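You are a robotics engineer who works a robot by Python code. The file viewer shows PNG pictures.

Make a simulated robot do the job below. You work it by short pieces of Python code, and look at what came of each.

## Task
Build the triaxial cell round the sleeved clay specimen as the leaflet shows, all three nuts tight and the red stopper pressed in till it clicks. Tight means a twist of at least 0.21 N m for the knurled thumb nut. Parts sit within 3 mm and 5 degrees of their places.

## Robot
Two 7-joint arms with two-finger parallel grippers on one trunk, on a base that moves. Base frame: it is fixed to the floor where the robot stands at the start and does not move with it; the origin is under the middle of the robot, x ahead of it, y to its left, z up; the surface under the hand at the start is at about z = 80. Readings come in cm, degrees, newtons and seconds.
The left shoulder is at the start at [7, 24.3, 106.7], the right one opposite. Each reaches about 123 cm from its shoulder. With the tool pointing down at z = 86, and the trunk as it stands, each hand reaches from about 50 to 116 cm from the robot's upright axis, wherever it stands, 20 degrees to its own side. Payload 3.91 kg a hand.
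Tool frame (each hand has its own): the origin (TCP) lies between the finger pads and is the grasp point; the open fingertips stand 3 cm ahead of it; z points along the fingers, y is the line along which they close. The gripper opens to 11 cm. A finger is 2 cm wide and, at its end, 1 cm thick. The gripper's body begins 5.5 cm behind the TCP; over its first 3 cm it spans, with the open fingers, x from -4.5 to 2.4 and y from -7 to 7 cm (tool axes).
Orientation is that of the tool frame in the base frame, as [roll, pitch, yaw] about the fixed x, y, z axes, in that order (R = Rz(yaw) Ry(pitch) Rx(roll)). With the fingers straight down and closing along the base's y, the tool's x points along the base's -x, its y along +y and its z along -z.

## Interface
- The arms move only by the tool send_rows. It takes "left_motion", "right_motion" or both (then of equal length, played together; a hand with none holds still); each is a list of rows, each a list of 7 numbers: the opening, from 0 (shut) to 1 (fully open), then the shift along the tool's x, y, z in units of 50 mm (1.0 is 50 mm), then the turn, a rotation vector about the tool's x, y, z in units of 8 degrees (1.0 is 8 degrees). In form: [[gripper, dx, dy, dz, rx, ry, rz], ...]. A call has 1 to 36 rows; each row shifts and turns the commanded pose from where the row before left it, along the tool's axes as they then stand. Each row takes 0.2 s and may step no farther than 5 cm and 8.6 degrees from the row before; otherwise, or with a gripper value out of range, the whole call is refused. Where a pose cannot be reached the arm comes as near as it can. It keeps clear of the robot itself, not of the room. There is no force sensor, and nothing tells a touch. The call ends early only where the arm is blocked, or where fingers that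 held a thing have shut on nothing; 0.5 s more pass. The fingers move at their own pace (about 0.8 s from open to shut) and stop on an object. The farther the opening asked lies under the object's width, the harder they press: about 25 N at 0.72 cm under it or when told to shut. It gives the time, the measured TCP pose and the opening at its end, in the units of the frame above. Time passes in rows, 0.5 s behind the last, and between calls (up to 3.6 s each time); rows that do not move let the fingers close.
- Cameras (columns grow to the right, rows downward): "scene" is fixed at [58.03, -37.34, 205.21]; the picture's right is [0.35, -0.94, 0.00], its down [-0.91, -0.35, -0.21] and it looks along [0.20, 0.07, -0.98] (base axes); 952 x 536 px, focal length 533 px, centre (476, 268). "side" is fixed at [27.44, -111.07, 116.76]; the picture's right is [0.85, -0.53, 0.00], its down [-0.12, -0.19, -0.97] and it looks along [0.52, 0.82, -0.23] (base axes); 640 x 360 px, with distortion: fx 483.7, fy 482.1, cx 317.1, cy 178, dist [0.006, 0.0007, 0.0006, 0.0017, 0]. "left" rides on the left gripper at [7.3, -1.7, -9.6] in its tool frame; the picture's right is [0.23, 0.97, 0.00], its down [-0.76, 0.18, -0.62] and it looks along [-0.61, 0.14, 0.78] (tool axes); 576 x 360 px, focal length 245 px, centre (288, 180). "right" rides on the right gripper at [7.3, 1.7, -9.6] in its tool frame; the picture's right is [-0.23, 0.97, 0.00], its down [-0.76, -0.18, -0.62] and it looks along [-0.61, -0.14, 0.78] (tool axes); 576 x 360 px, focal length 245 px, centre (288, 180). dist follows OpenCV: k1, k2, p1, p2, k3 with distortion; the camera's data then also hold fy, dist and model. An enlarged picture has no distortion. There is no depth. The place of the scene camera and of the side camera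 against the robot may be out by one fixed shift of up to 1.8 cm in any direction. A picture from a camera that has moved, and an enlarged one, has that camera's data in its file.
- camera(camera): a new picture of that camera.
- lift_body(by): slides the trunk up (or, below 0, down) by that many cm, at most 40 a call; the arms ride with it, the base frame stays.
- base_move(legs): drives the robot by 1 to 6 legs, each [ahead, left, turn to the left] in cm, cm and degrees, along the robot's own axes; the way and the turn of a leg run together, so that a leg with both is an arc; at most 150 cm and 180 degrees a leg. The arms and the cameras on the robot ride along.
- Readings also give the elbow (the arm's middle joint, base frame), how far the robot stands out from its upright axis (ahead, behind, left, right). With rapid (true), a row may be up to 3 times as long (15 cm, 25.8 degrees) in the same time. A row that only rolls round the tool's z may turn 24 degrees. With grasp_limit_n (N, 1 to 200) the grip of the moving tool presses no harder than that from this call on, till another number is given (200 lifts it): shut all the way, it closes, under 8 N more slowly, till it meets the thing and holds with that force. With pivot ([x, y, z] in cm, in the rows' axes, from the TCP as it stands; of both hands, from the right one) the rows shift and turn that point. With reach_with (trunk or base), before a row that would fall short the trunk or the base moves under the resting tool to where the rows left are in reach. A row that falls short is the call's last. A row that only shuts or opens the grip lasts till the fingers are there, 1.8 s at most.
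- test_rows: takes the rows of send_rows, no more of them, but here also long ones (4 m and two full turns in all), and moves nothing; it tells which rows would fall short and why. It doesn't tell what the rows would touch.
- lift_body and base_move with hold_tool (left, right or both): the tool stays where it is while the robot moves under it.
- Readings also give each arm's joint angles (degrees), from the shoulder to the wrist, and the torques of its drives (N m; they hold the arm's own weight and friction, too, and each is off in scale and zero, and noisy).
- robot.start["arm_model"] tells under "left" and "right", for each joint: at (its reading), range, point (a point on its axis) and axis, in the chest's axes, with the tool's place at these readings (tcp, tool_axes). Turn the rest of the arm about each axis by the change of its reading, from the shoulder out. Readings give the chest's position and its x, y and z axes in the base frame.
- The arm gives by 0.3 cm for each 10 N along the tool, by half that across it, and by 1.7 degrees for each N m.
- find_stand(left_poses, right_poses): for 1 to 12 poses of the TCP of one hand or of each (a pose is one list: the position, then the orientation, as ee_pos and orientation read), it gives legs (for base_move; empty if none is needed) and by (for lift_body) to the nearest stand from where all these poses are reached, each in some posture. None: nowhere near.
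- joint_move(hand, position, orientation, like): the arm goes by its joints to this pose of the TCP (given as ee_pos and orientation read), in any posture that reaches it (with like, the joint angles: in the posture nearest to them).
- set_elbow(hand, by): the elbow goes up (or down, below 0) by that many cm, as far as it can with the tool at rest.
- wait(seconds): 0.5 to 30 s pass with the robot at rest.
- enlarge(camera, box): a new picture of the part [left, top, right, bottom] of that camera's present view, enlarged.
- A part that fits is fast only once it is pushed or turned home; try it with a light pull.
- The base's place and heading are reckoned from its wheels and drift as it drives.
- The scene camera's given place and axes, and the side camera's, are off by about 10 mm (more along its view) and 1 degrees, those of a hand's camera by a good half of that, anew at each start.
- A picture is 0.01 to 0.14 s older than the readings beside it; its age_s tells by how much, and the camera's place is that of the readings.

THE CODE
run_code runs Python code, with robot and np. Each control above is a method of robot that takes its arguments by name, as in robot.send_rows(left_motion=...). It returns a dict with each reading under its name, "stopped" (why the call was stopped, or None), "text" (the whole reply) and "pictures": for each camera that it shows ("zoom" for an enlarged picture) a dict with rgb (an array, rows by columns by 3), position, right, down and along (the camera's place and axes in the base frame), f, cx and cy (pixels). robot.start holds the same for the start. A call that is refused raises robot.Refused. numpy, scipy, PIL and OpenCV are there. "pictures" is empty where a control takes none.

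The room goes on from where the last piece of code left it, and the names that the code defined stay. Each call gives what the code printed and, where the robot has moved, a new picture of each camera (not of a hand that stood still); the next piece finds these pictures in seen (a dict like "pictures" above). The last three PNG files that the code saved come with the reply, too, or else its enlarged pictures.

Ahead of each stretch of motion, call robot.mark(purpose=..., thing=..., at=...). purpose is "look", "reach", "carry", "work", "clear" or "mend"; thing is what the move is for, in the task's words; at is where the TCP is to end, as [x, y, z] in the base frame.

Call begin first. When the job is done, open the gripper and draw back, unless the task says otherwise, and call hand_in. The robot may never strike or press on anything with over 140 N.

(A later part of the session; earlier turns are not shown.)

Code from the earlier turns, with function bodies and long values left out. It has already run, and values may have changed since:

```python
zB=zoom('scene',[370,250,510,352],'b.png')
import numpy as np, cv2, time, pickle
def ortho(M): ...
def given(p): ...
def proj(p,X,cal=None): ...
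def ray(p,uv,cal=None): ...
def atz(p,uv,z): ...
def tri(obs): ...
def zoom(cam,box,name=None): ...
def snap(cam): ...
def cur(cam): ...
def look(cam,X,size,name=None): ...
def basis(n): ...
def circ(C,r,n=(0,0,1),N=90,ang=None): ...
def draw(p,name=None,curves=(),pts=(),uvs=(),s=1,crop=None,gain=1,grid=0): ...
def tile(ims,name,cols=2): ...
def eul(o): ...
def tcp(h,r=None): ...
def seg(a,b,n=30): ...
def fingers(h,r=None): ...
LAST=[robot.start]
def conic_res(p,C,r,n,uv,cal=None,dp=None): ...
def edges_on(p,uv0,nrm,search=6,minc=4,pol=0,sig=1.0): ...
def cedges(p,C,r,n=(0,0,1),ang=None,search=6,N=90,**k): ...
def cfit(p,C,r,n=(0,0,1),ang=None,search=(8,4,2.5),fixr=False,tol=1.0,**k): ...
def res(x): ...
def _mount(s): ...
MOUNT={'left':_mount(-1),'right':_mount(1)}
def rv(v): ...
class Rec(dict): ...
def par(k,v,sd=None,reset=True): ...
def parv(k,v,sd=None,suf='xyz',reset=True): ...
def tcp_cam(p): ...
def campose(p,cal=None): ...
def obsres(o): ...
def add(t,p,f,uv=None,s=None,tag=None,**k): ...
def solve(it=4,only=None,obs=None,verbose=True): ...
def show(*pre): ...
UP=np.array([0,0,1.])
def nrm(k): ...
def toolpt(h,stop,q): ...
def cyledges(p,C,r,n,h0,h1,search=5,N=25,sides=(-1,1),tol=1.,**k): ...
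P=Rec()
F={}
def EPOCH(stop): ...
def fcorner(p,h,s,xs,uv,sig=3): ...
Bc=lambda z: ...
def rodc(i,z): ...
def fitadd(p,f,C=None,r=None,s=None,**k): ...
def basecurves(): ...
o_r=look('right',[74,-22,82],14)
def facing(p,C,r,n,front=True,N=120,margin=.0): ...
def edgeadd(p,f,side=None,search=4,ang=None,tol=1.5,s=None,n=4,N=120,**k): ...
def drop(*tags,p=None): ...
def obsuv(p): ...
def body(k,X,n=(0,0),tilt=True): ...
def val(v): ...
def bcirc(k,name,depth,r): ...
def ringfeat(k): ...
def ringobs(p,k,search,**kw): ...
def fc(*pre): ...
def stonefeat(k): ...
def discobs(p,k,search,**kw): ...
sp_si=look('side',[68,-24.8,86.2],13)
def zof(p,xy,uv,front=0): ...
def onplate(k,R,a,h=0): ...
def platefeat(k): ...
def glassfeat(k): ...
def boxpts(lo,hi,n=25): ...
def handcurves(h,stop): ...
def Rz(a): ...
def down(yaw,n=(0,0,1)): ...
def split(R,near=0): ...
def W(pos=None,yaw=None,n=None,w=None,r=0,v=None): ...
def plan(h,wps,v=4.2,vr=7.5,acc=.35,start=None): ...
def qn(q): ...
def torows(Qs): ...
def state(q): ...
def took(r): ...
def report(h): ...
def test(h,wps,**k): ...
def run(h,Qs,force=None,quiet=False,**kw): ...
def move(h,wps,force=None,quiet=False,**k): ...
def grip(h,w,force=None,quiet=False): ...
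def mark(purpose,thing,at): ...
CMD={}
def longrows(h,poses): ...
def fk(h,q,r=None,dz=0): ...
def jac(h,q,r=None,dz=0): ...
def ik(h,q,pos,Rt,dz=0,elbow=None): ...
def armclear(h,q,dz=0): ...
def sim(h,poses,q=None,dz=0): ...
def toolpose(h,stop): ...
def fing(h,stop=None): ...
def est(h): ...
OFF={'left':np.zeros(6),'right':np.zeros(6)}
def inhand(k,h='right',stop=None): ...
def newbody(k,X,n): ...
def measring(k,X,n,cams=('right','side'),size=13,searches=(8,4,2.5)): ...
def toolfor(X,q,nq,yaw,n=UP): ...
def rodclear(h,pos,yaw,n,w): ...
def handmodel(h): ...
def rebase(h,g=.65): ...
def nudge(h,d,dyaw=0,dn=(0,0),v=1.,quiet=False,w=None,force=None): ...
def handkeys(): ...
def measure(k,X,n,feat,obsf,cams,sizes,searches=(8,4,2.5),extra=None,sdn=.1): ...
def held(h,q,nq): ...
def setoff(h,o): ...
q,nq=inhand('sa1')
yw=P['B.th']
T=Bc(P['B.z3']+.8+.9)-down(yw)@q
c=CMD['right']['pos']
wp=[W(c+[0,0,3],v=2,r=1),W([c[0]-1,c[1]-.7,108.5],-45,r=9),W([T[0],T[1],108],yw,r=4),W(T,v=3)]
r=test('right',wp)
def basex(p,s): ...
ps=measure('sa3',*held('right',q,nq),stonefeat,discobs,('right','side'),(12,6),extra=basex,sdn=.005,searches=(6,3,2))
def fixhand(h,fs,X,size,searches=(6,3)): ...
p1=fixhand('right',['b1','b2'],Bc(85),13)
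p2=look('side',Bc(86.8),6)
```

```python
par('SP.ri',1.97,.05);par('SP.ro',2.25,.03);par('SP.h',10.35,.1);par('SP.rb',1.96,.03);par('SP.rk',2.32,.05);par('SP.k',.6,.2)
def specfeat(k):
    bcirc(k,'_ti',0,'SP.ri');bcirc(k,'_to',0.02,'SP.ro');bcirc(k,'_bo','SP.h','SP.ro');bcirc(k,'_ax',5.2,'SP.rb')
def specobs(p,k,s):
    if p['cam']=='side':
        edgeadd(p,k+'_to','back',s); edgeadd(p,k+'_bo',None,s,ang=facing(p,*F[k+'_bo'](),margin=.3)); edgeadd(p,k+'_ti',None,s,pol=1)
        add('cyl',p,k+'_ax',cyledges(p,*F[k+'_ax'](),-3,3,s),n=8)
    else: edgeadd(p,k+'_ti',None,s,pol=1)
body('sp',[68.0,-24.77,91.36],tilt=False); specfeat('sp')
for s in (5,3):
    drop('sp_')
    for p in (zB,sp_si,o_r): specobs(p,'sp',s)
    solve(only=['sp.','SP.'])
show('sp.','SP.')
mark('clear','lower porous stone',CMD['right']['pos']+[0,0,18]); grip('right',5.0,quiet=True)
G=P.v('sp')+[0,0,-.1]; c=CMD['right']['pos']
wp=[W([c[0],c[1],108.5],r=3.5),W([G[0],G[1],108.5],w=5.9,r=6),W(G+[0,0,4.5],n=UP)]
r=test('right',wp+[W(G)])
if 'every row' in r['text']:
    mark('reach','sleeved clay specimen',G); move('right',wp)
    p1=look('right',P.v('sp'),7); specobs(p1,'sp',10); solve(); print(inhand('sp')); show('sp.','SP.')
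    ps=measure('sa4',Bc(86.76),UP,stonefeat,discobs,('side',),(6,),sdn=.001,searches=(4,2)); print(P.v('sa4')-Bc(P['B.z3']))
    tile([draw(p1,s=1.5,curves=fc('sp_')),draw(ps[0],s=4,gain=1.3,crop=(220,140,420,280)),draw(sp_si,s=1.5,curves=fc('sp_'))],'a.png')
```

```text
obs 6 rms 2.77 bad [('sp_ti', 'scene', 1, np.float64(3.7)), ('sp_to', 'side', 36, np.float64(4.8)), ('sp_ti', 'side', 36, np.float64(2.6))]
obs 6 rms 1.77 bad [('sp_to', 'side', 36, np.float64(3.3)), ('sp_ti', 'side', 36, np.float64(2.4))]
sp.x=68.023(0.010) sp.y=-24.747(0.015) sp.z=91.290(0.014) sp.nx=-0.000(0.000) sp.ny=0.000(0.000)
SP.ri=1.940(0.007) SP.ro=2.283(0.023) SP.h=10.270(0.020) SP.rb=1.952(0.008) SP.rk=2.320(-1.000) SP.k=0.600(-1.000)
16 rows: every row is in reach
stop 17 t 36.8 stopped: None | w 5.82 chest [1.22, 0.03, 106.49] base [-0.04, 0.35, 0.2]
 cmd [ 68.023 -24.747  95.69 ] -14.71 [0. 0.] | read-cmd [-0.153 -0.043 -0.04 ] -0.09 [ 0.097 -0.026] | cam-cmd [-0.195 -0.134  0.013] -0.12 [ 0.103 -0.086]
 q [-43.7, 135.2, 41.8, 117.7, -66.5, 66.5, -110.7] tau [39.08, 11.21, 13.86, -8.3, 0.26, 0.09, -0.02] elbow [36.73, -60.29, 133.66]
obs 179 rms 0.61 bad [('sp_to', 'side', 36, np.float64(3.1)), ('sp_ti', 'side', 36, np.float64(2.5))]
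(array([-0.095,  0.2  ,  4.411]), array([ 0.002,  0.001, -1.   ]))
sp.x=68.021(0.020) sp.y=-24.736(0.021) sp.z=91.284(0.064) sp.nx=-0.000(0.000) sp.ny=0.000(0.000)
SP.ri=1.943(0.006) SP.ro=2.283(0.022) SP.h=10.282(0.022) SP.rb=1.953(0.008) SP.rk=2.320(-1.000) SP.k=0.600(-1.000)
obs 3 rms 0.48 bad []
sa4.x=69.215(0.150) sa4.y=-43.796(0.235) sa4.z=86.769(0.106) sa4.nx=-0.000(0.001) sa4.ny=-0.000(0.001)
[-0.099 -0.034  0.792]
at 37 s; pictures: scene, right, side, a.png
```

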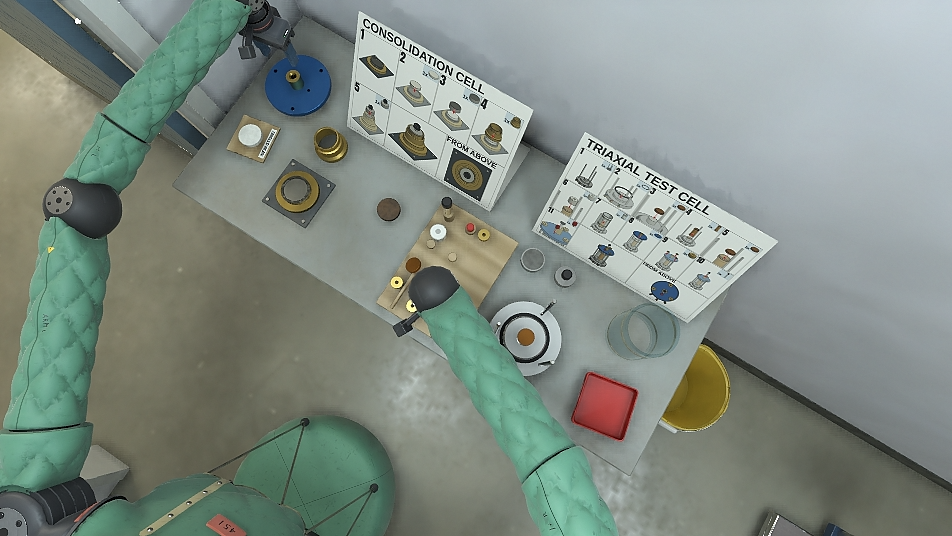

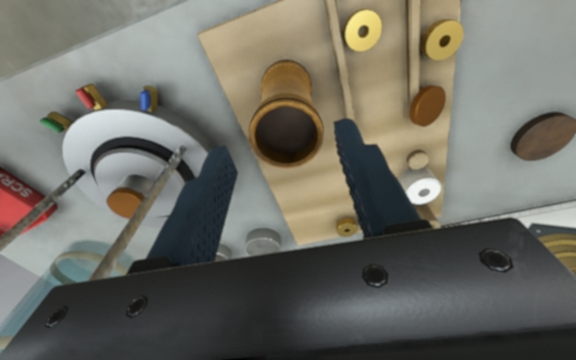

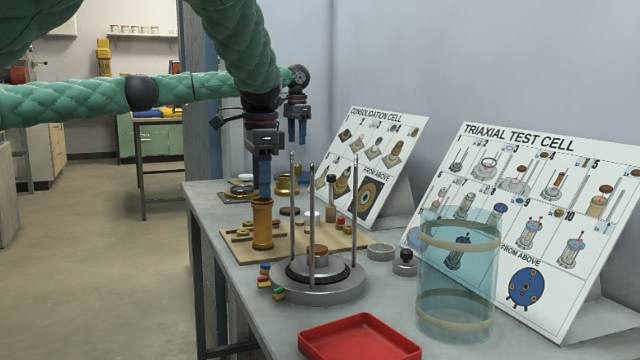

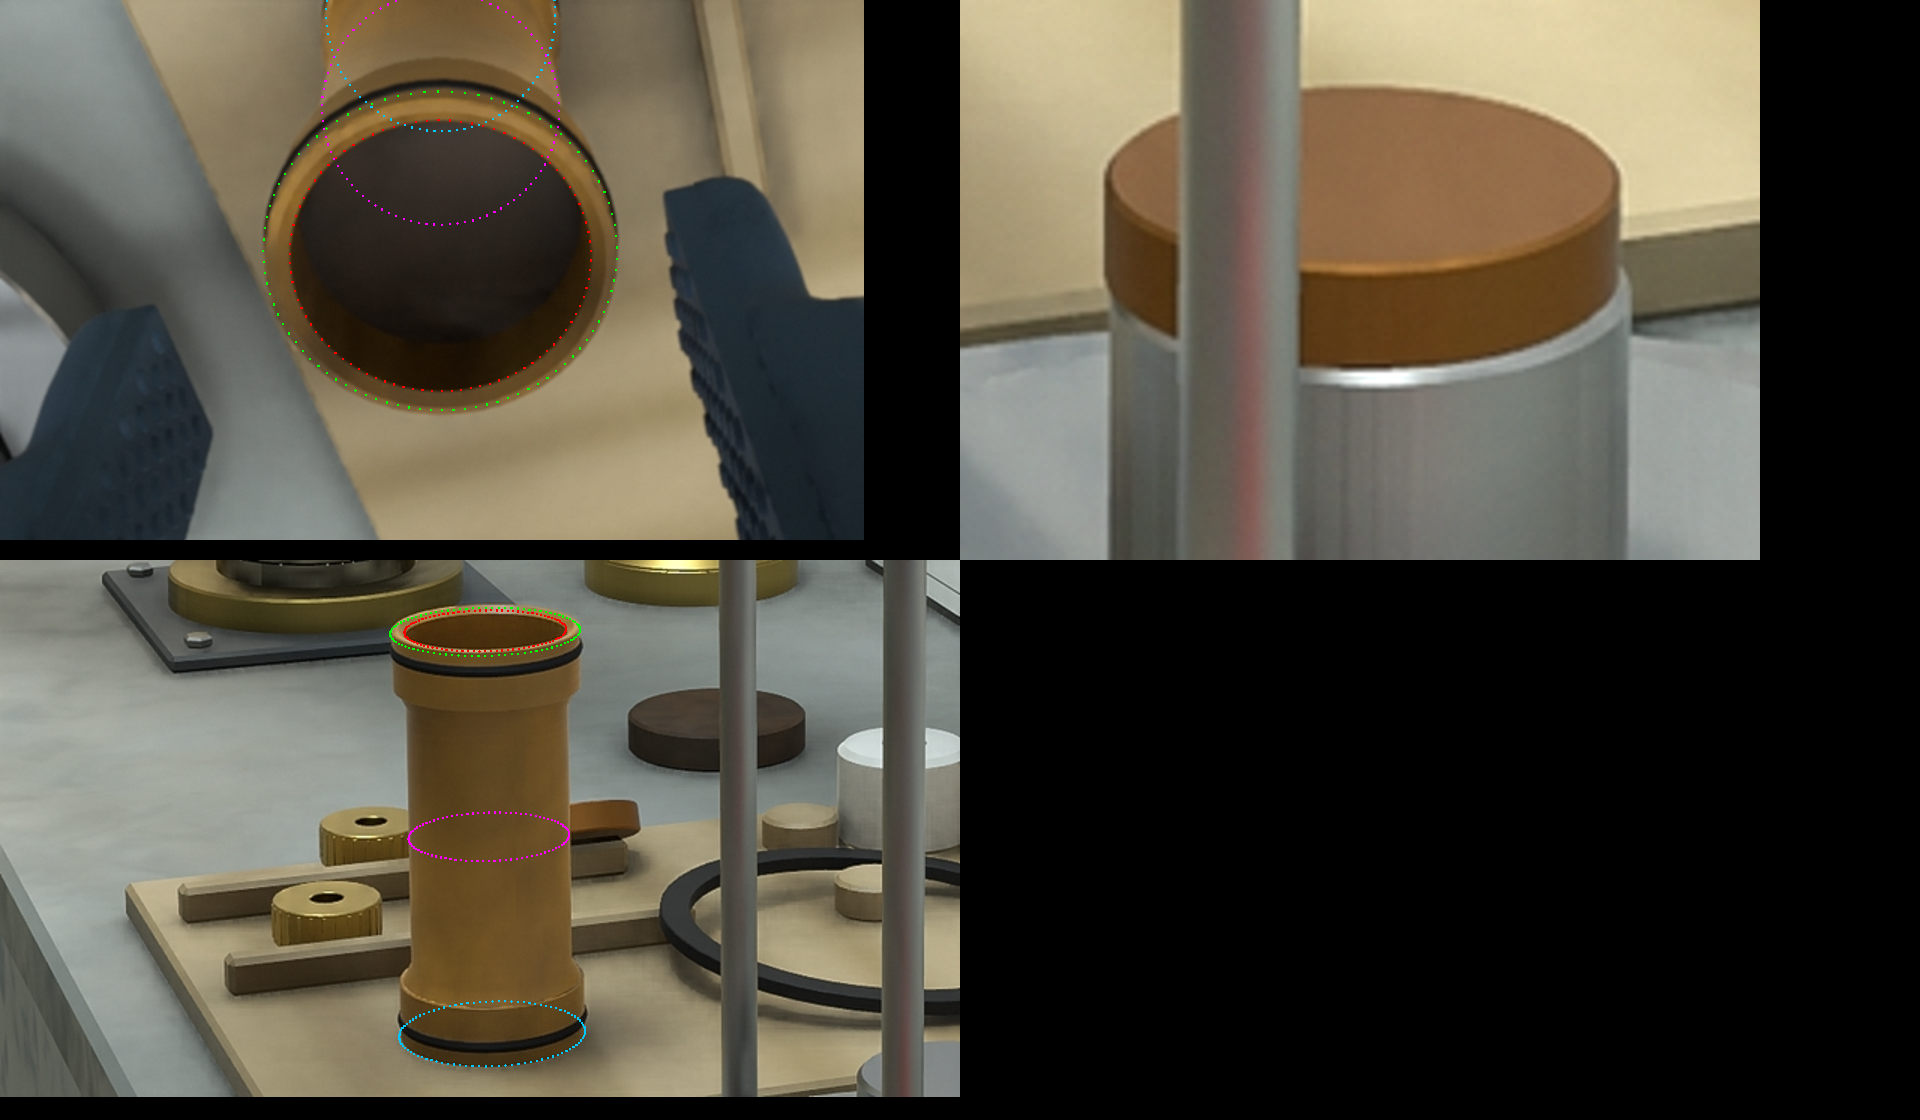

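```python
def specfeat(k):
    bcirc(k,'_ti',.1,'SP.ri');bcirc(k,'_to',0.02,'SP.ro');bcirc(k,'_bo','SP.h','SP.ro');bcirc(k,'_ax',5.2,'SP.rb')
def specobs(p,k,s):
    if p['cam']=='side':
        edgeadd(p,k+'_to','back',s); edgeadd(p,k+'_bo',None,s,ang=facing(p,*F[k+'_bo'](),margin=.3))
        add('cyl',p,k+'_ax',cyledges(p,*F[k+'_ax'](),-3.2,1.2,s),n=8)
    elif p['cam']=='scene': edgeadd(p,k+'_ti','front',s,pol=1)
    else:
        edgeadd(p,k+'_ti',None,s,pol=1); edgeadd(p,k+'_bo',None,s,ang=facing(p,*F[k+'_bo'](),margin=.1),s=1.5)
specfeat('sp'); P['sp.z']=91.38; par('SP.h',10.38,.05); drop('sp_')
for p in (sp_si,p1): specobs(p,'sp',3)
drop('sa4'); ps=measure('sa4',Bc(86.76),UP,stonefeat,discobs,('side','scene','right'),(6,10,7),sdn=.001,searches=(4,2))
solve(); show('sp.','SP.'); print(P.v('sa4')-Bc(P['B.z3']))
rebase('right',.35)
move('right',[W(P.v('sp')+[0,0,-.15],P['B.th'],UP)],v=2)
p1=look('right',P.v('sp'),6); edgeadd(p1,'sp_ti',None,14,pol=1); solve(only=handkeys()); q,nq=inhand('sp'); print(q,nq)
draw(p1,'a.png',s=1.5,curves=fc('sp_'))
```

```text
obs 7 rms 0.83 bad []
sa4.x=69.257(0.008) sa4.y=-43.762(0.009) sa4.z=86.754(0.008) sa4.nx=-0.000(0.001) sa4.ny=-0.001(0.001)
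obs 182 rms 0.55 bad []
sp.x=68.055(0.023) sp.y=-24.678(0.031) sp.z=91.353(0.064) sp.nx=-0.000(0.000) sp.ny=0.000(0.000)
SP.ri=1.953(0.008) SP.ro=2.256(0.020) SP.h=10.388(0.025) SP.rb=1.962(0.008) SP.rk=2.320(-1.000) SP.k=0.600(-1.000)
[-0.053  0.006  0.777]
 err [-0.129 -0.096  0.021 -0.162  0.108 -0.094] offset in all [-0.245  0.036  0.127 -0.007  0.038 -0.033]
stop 18 t 38.5 stopped: None | w 5.82 chest [1.24, 0.03, 106.49] base [-0.04, 0.35, 0.2]
 cmd [ 68.055 -24.678  91.203] -14.7 [0. 0.] | read-cmd [ 0.005 -0.032 -0.023] -0.1 [ 0.071 -0.122] | cam-cmd [ 0.011 -0.081  0.011] -0.25 [ 0.069 -0.124]
 q [-46.6, 136.2, 40.1, 118.1, -69.5, 62.7, -109.2] tau [40.36, 9.58, 13.22, -7.31, 0.3, 0.08, 0.05] elbow [38.38, -60.02, 132.67]
obs 1 rms 0.41 bad []
[-0.013  0.033 -0.131] [ 0.002  0.002 -1.   ]
at 38 s; pictures: scene, right, side, a.png
```

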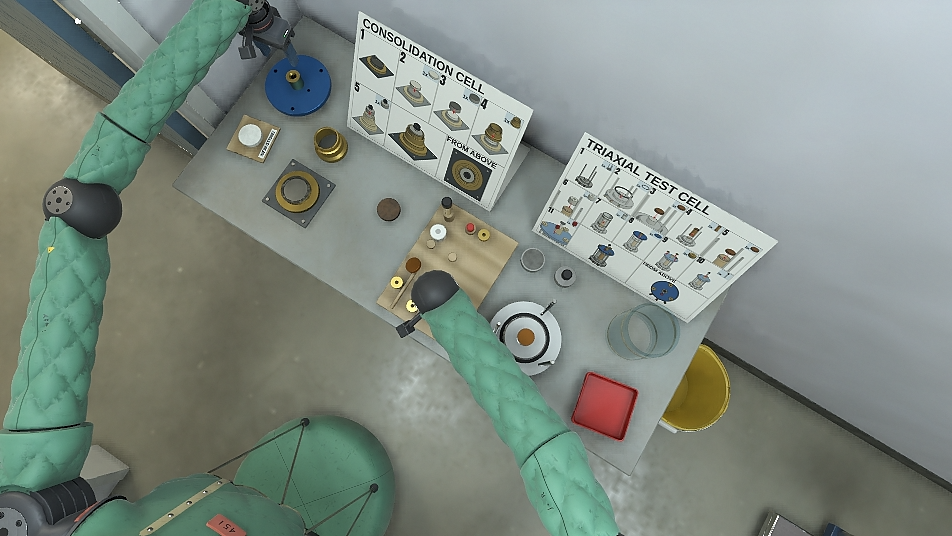

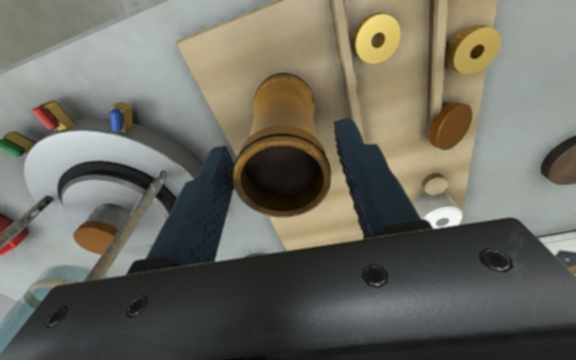

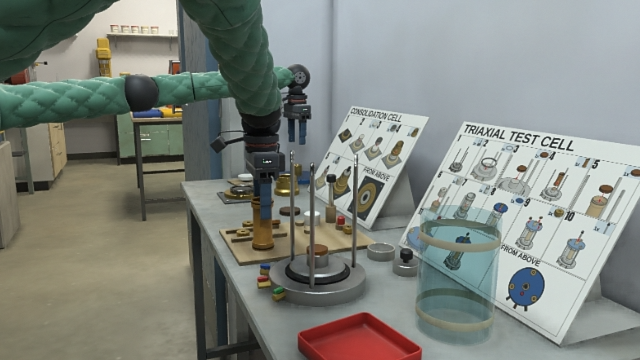

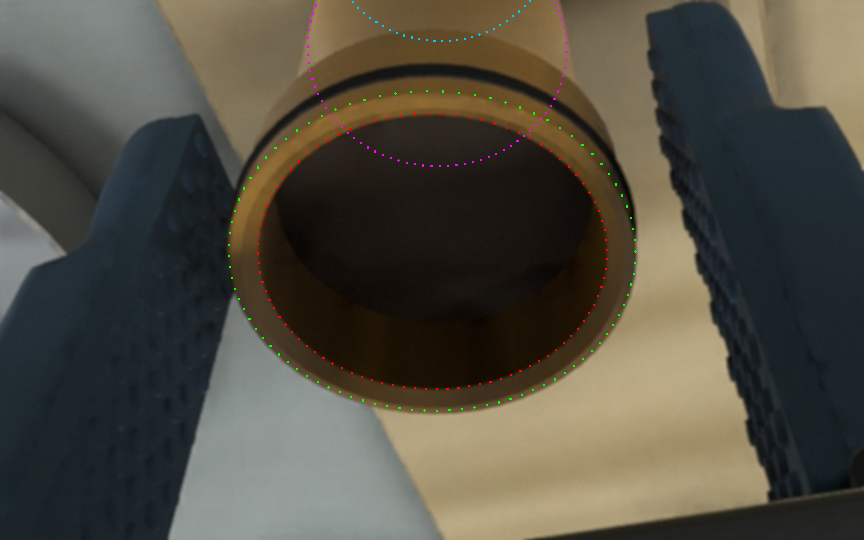

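```python
grip('right',0,force=11)
q=np.array([q[0],0,q[2]]); yw=P['B.th']
T=Bc(P['sa4.z']+P['SP.h']+.9)+[-.03,0,0]-down(yw)@q
c=CMD['right']['pos']
wp=[W(c+[0,0,2.5],v=1.5,r=1),W([c[0]+.7,c[1]-1.3,100.5],r=5),W([75,-37.5,101.5],r=4),W([T[0],T[1],101.5],r=2.5),W(T)]
Qs=plan('right',wp,v=3.2)
print(min(np.linalg.norm(Qs[:,:2]-rodc(i,0)[:2],axis=1).min() for i in range(3))-2.75, min(rodclear('right',a[:3],a[3],UP,4.5)['fing'] for a in Qs))
r=test('right',wp,v=3.2)
if 'every row' in r['text'] and 4.1<LAST[0]['right_width']<4.7:
    mark('carry','sleeved clay specimen',T-[0,0,2.3]); move('right',wp,v=3.2)
    p0=fixhand('right',['b1','b2'],Bc(84),15)
    X,n=held('right',q,nq); pa=look('right',X+[-1.2,0,0],7); pb=look('side',X-[0,0,6],13.5)
    ps=measure('sp2',X,n,specfeat,specobs,(pa,pb),(0,0)); print(inhand('sp2'),F['sp2_bo']()[0]-P.v('sa4'),F['sp2_bo']()[0]-Bc(0))
    tile([draw(p,s=1.5,gain=1.3,curves=fc('sp2')) for p in ps],'a.png')
```

```text
stop 19 t 39.8 stopped: None | w 4.48 chest [1.24, 0.03, 106.5] base [-0.04, 0.35, 0.2]
 cmd [ 68.055 -24.678  91.203] -14.7 [0. 0.] | read-cmd [ 0.005 -0.032  0.027] 0.3 [0. 0.] | cam-cmd [-0.039 -0.104  0.104] 0.28 [ 0.083 -0.045]
 q [-46.6, 136.2, 40.1, 118.1, -69.4, 62.8, -109.7] tau [39.27, 10.36, 12.49, -6.37, 0.35, 0.01, 0.01] elbow [38.38, -60.02, 132.67]
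2.7200971112088626 2.13
14 rows: every row is in reach
stop 20 t 43.7 stopped: None | w 4.48 chest [1.09, -0.23, 106.54] base [-0.04, 0.35, 0.2]
 cmd [ 69.274 -43.763  97.912] -14.7 [0. 0.] | read-cmd [0.256 0.203 0.118] 0.3 [ 0.097 -0.025] | cam-cmd [0.266 0.224 0.107] 0.28 [ 0.24  -0.054]
 q [-37.4, 120.2, 35.8, 111.0, -69.8, 76.5, -128.7] tau [34.75, 17.62, 15.63, -8.08, 0.29, -0.07, -0.04] elbow [26.82, -70.16, 127.92]
obs 2 rms 0.56 bad []
obs 6 rms 0.81 bad []
sp2.x=69.474(0.017) sp2.y=-43.568(0.019) sp2.z=98.107(0.017) sp2.nx=-0.008(0.005) sp2.ny=-0.010(0.007)
(array([ 0.028, -0.001, -0.103]), array([ 0.01 , -0.013, -1.   ])) [0.296 0.301 0.965] [ 0.243  0.307 87.72 ]
at 44 s; pictures: scene, right, side, a.png
```

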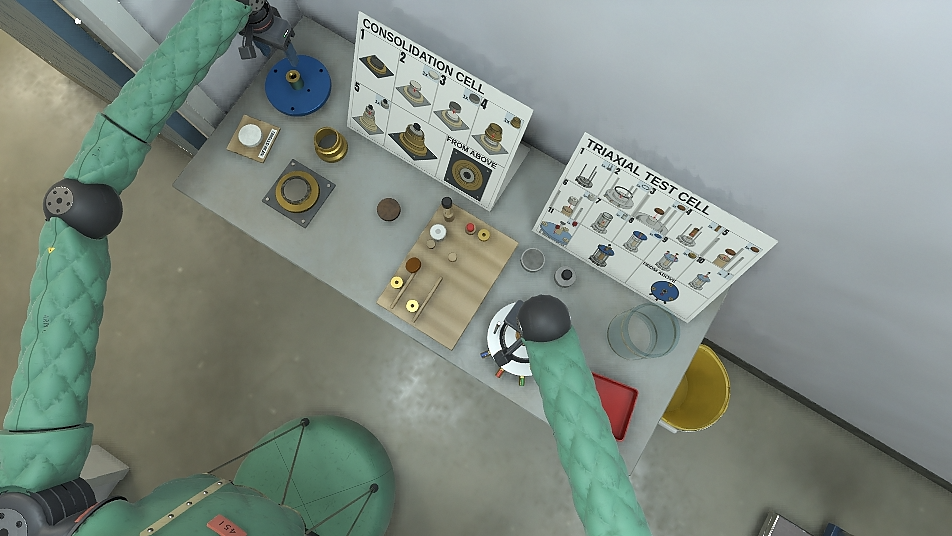

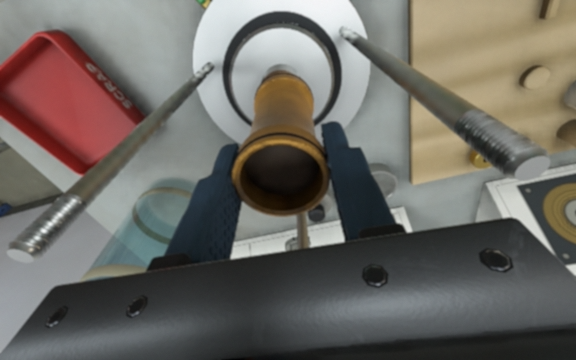

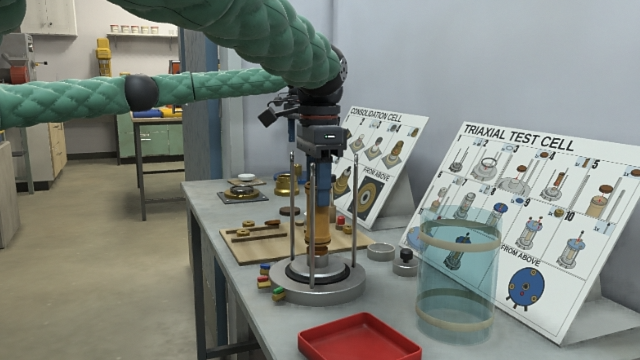

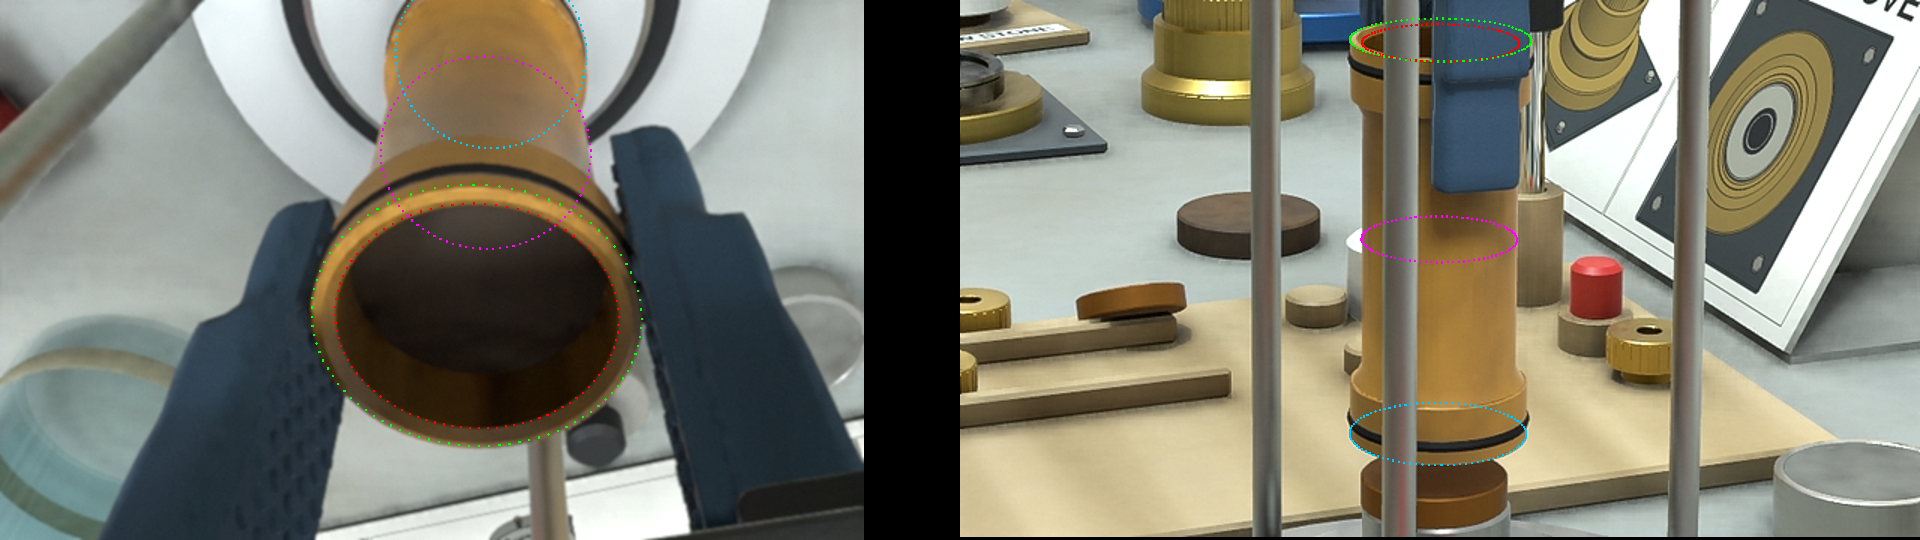

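```python
par('SP.kd',9.75,.1); par('SP.kr',2.28,.05)
def specfeat(k):
    bcirc(k,'_ti',.1,'SP.ri');bcirc(k,'_to',0.02,'SP.ro');bcirc(k,'_bo','SP.h','SP.ro');bcirc(k,'_ax',5.2,'SP.rb');bcirc(k,'_k','SP.kd','SP.kr')
specfeat('sp');specfeat('sp2')
edgeadd(sp_si,'sp_k',None,6,ang=facing(sp_si,*F['sp_k'](),margin=.3),pol=-1)
pc=look('right',F['sp2_bo']()[0]+[-.8,.2,1],5)
def speclow(p,k,s):
    edgeadd(p,k+'_k',None,s,ang=facing(p,*F[k+'_k'](),margin=.08 if p['cam']!='side' else .3),pol=-1,s=1)
    if p['cam']!='side': add('cyl',p,k+'_ax',cyledges(p,*F[k+'_ax'](),-1,1.5,s,pol=1),n=4)
speclow(pc,'sp2',8); speclow(pb,'sp2',5)
solve(only=['sp2.','SP.k']+handkeys()); show('sp2','SP.k'); print(inhand('sp2'),F['sp2_bo']()[0]-P.v('sa4'))
draw(pc,'a.png',s=2,curves=fc('sp2_k','sp2_bo','sa4_t','b3f'),uvs=obsuv(pc),gain=1.3)
```

```text
obs 10 rms 0.67 bad []
sp2.x=69.474(0.016) sp2.y=-43.561(0.018) sp2.z=98.125(0.010) sp2.nx=-0.003(0.002) sp2.ny=-0.000(0.002)
SP.k=0.600(-1.000) SP.kd=9.763(0.014) SP.kr=2.271(0.016)
(array([ 0.031,  0.005, -0.11 ]), array([ 0.007, -0.001, -1.   ])) [0.237 0.202 0.983]
at 44 s; pictures: a.png
```

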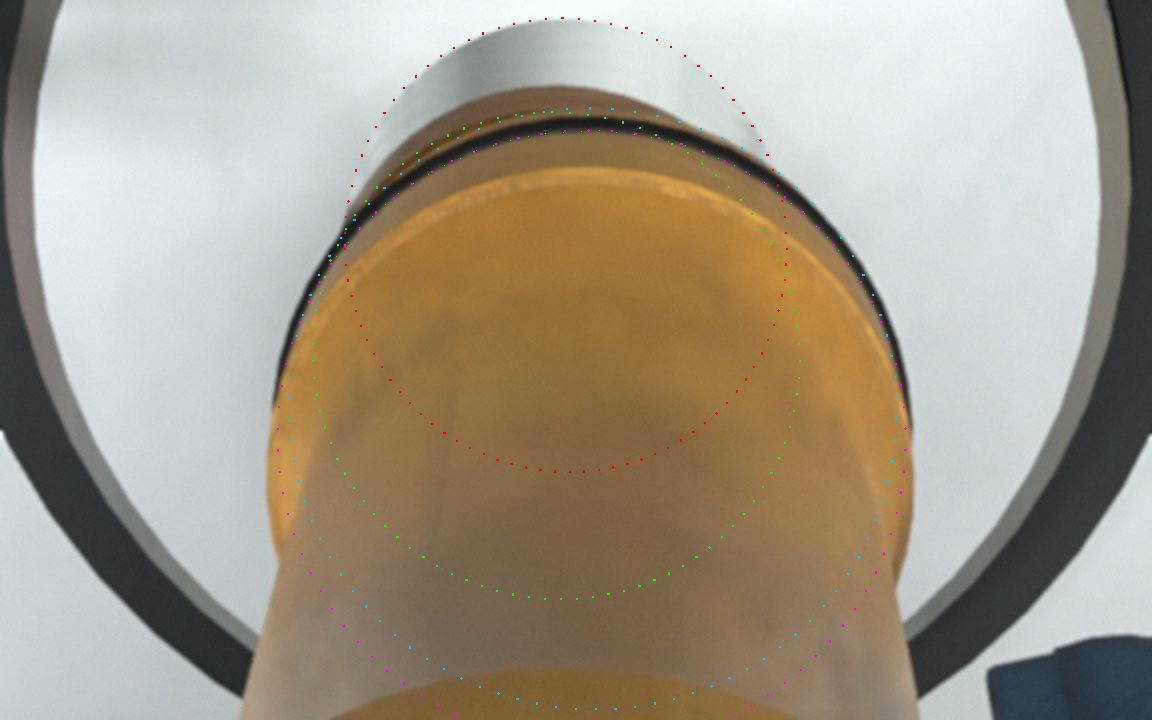

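```python
q,nq=inhand('sp2'); qb=q-nq*P['SP.h']; tgt=(P.v('sa4')+Bc(P['sa4.z']))/2
nudge('right',[-.15,-.15,-.68])
p0=fixhand('right',['b1','b2',('b3f','front')],Bc(84),13); e=held('right',qb,nq)[0]-tgt; print(e,held('right',qb,nq)[1])
p2=look('side',Bc(86.8),6); draw(p2,'a.png',s=4,gain=1.3,crop=(200,100,440,280))
```

```text
stop 21 t 44.5 stopped: None | w 4.48 chest [1.11, -0.23, 106.53] base [-0.04, 0.35, 0.2]
 cmd [ 69.124 -43.913  97.232] -14.7 [0. 0.] | read-cmd [ 0.036  0.253 -0.022] 0.3 [ 0.097 -0.025] | cam-cmd [0.173 0.037 0.047] 0.3 [ 0.204 -0.12 ]
 q [-37.5, 119.8, 35.3, 111.4, -70.4, 76.1, -128.6] tau [35.92, 17.91, 15.49, -7.17, 0.21, -0.14, -0.02] elbow [26.79, -70.34, 127.8]
obs 3 rms 0.5 bad []
[-0.058 -0.012  0.175] [-0.003 -0.002  1.   ]
at 45 s; pictures: scene, right, side, a.png
```

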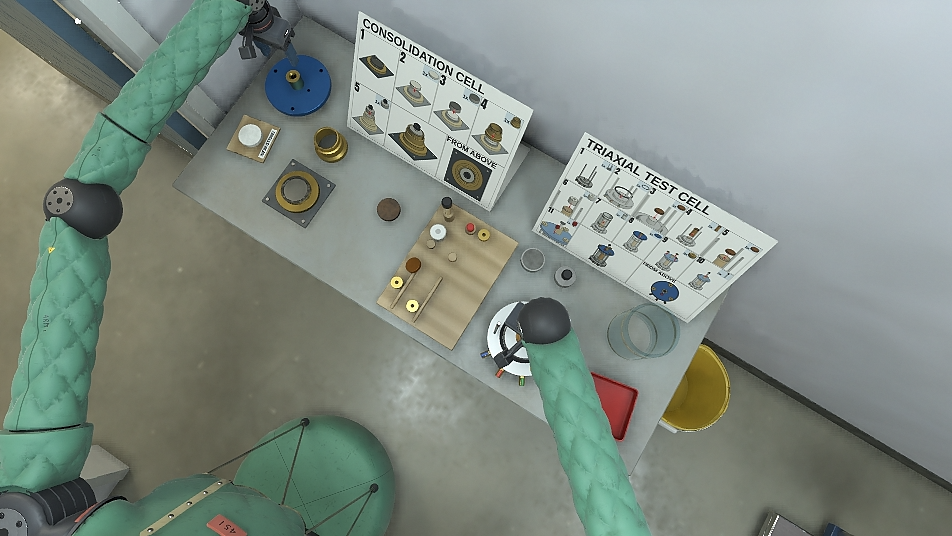

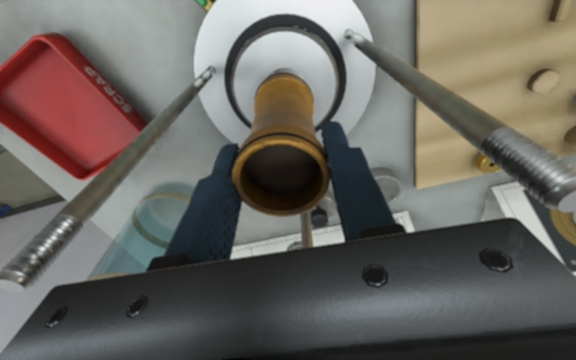

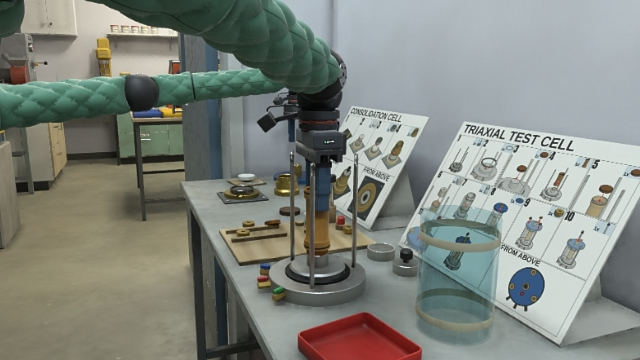

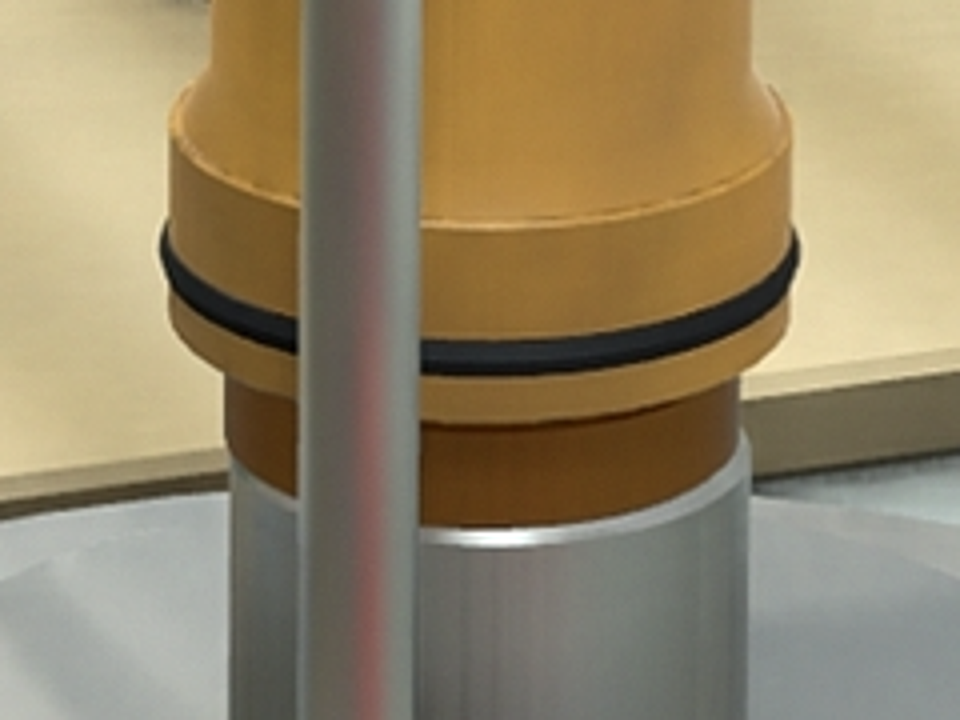

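```python
nudge('right',[.05,0,-1.55],v=.4)
p0=fixhand('right',['b1','b2'],Bc(84),13); e=held('right',qb,nq)[0]-tgt; print(e,held('right',qb,nq)[1])
X,n=held('right',q,nq); pa=look('right',X+[-1.2,0,0],7); pb=look('side',X-[0,0,6],13.5)
ps=measure('sp3',X,n,specfeat,specobs,(pa,pb),(0,0),sdn=.01); print(inhand('sp3'),F['sp3_bo']()[0]-Bc(0))
par('SP.d',1.4); bcirc('sp3','_clay','SP.d','SP.ri'); edgeadd(pa,'sp3_clay',None,8,ang=facing(pa,*F['sp3_clay'](),front=False,margin=.4),minc=1.5); solve(only=['SP.d']); show('SP.d')
tile([draw(p,s=1.5,gain=1.3,curves=fc('sp3')) for p in ps],'a.png')
```

```text
stop 22 t 45.8 stopped: None | w 4.49 chest [1.1, -0.22, 106.49] base [-0.04, 0.35, 0.2]
 cmd [ 69.174 -43.913  95.682] -14.7 [0. 0.] | read-cmd [0.006 0.033 0.088] 0.3 [ 0.072 -0.122] | cam-cmd [0.105 0.037 0.151] 0.32 [ 0.146 -0.159]
 q [-38.8, 119.4, 35.5, 111.6, -71.4, 75.2, -128.3] tau [35.71, 17.81, 15.18, -6.63, 0.11, 0.27, -0.01] elbow [27.19, -70.28, 127.03]
obs 2 rms 0.55 bad []
[-0.043 -0.063 -1.301] [-0.004 -0.003  1.   ]
obs 6 rms 1.27 bad [('sp3_to', 'side', 146, np.float64(2.7))]
sp3.x=69.214(0.019) sp3.y=-43.861(0.018) sp3.z=95.859(0.019) sp3.nx=-0.012(0.004) sp3.ny=-0.011(0.006)
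(array([ 0.022, -0.003, -0.099]), array([ 0.013, -0.012, -1.   ])) [ 0.027  0.024 85.473]
obs 1 rms 0.72 bad []
SP.d=1.376(0.012)
at 46 s; pictures: scene, right, side, a.png
```

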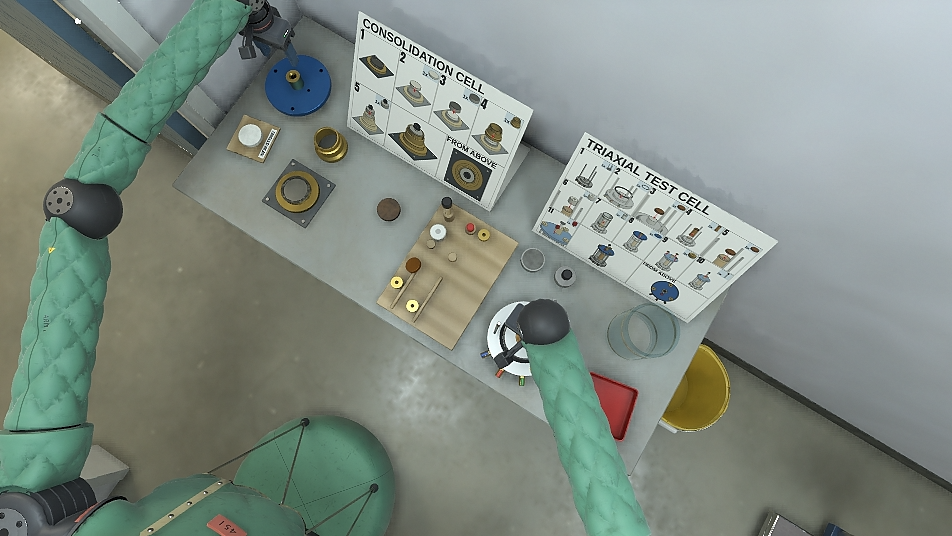

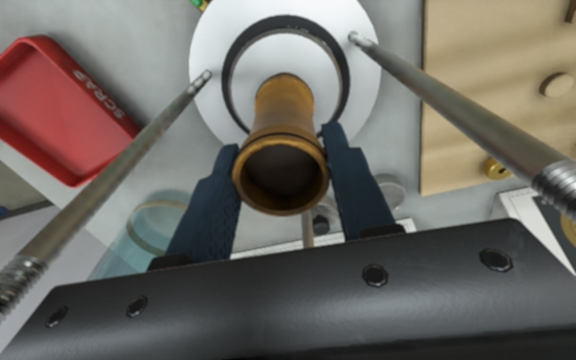

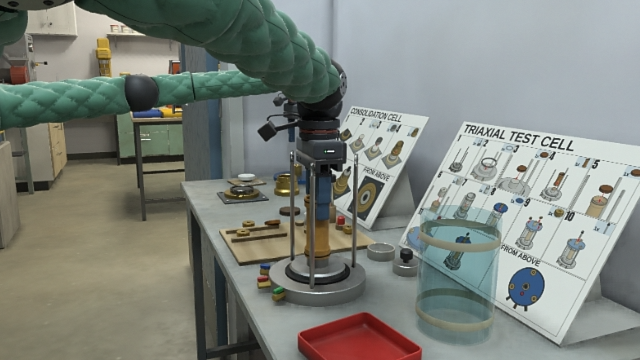

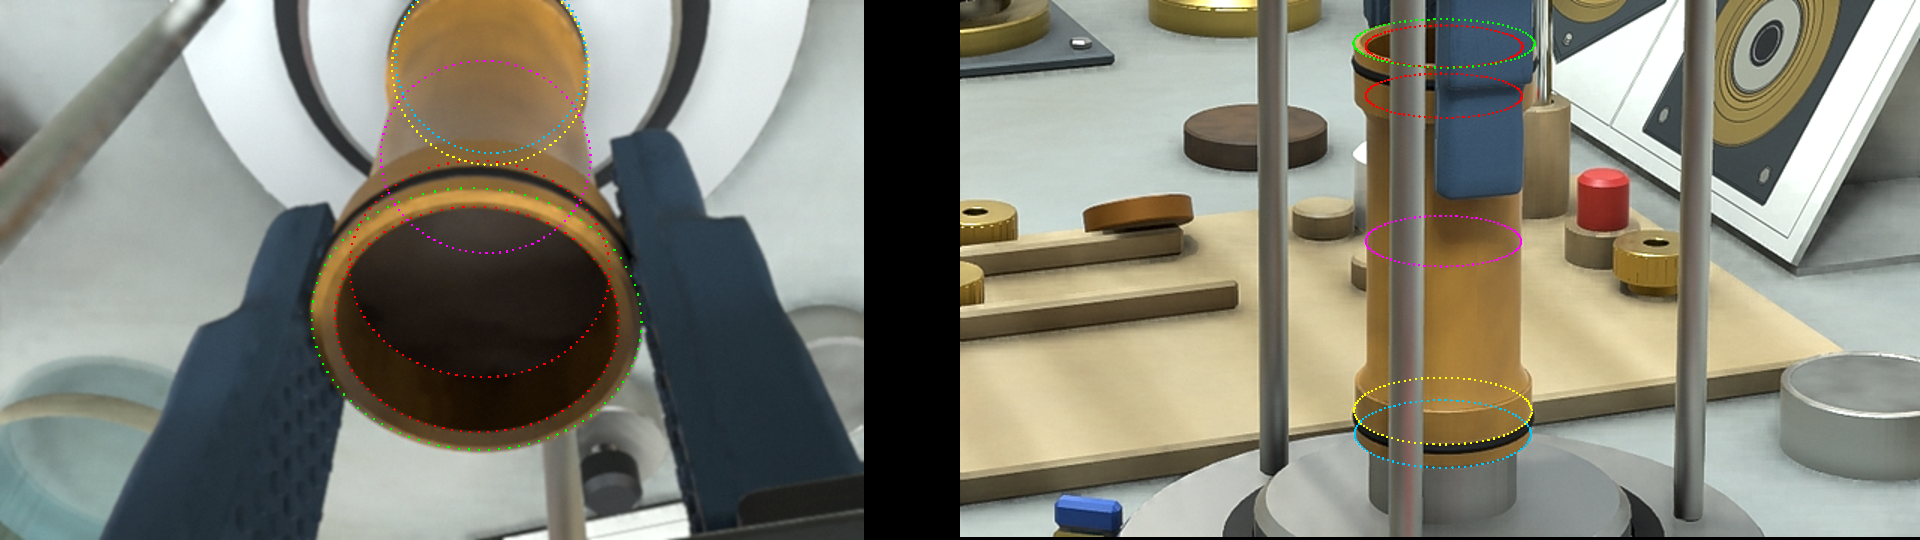

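```python
drop('sp3','sp2')
nudge('right',[.04,.04,-.12],quiet=True)
mark('clear','sleeved clay specimen',CMD['right']['pos']+[0,0,7]); grip('right',5.7,quiet=True)
ywG=-25; Gg=P.v('gl')-down(ywG)[:,1]*5.2+[0,0,-1]; c=CMD['right']['pos']
wp=[W([c[0],c[1],103.5],r=3.5),W([Gg[0],Gg[1],104.5],ywG,w=2.3,r=2),W(Gg+[0,0,6.2],w=2.2)]
Qs=plan('right',wp); print(min(min(rodclear('right',a[:3],a[3],UP,5.7).values()) for a in Qs[2:]))
r=test('right',wp+[W(Gg)])
if 'every row' in r['text']:
    mark('reach','clear cell cylinder',Gg); move('right',wp)
    X=Bc(95.77); ps=measure('sp4',X,UP,specfeat,specobs,(look('scene',X,10),look('side',X-[0,0,5],13.5)),(0,0),sdn=.003,searches=(5,3)); print(P.v('sp4')-Bc(0))
    tile([draw(ps[0],s=3,gain=1.3,curves=fc('sp4_ti','sp4_to'),crop=(350,170,600,370)),draw(ps[1],s=1.5,gain=1.3,curves=fc('sp4'))],'a.png')
```

```text
0.62
14 rows: every row is in reach
stop 25 t 50.3 stopped: None | w 2.27 chest [1.22, -0.35, 106.66] base [-0.04, 0.35, 0.2]
 cmd [ 76.548 -70.986 102.188] -25.0 [0. 0.] | read-cmd [0.052 0.106 0.082] 0.0 [0.224 0.006] | cam-cmd [0.154 0.105 0.067] -0.01 [0.29  0.062]
 q [-38.9, 116.1, 33.7, 80.8, -69.1, 85.2, -149.3] tau [34.65, 22.91, 15.38, -7.99, 0.21, -0.12, 0.08] elbow [25.54, -71.86, 124.58]
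obs 4 rms 0.58 bad []
sp4.x=69.311(0.012) sp4.y=-43.825(0.014) sp4.z=95.787(0.012) sp4.nx=-0.001(0.002) sp4.ny=-0.000(0.003)
[-0.005 -0.058 95.787]
at 50 s; pictures: scene, right, side, a.png
```

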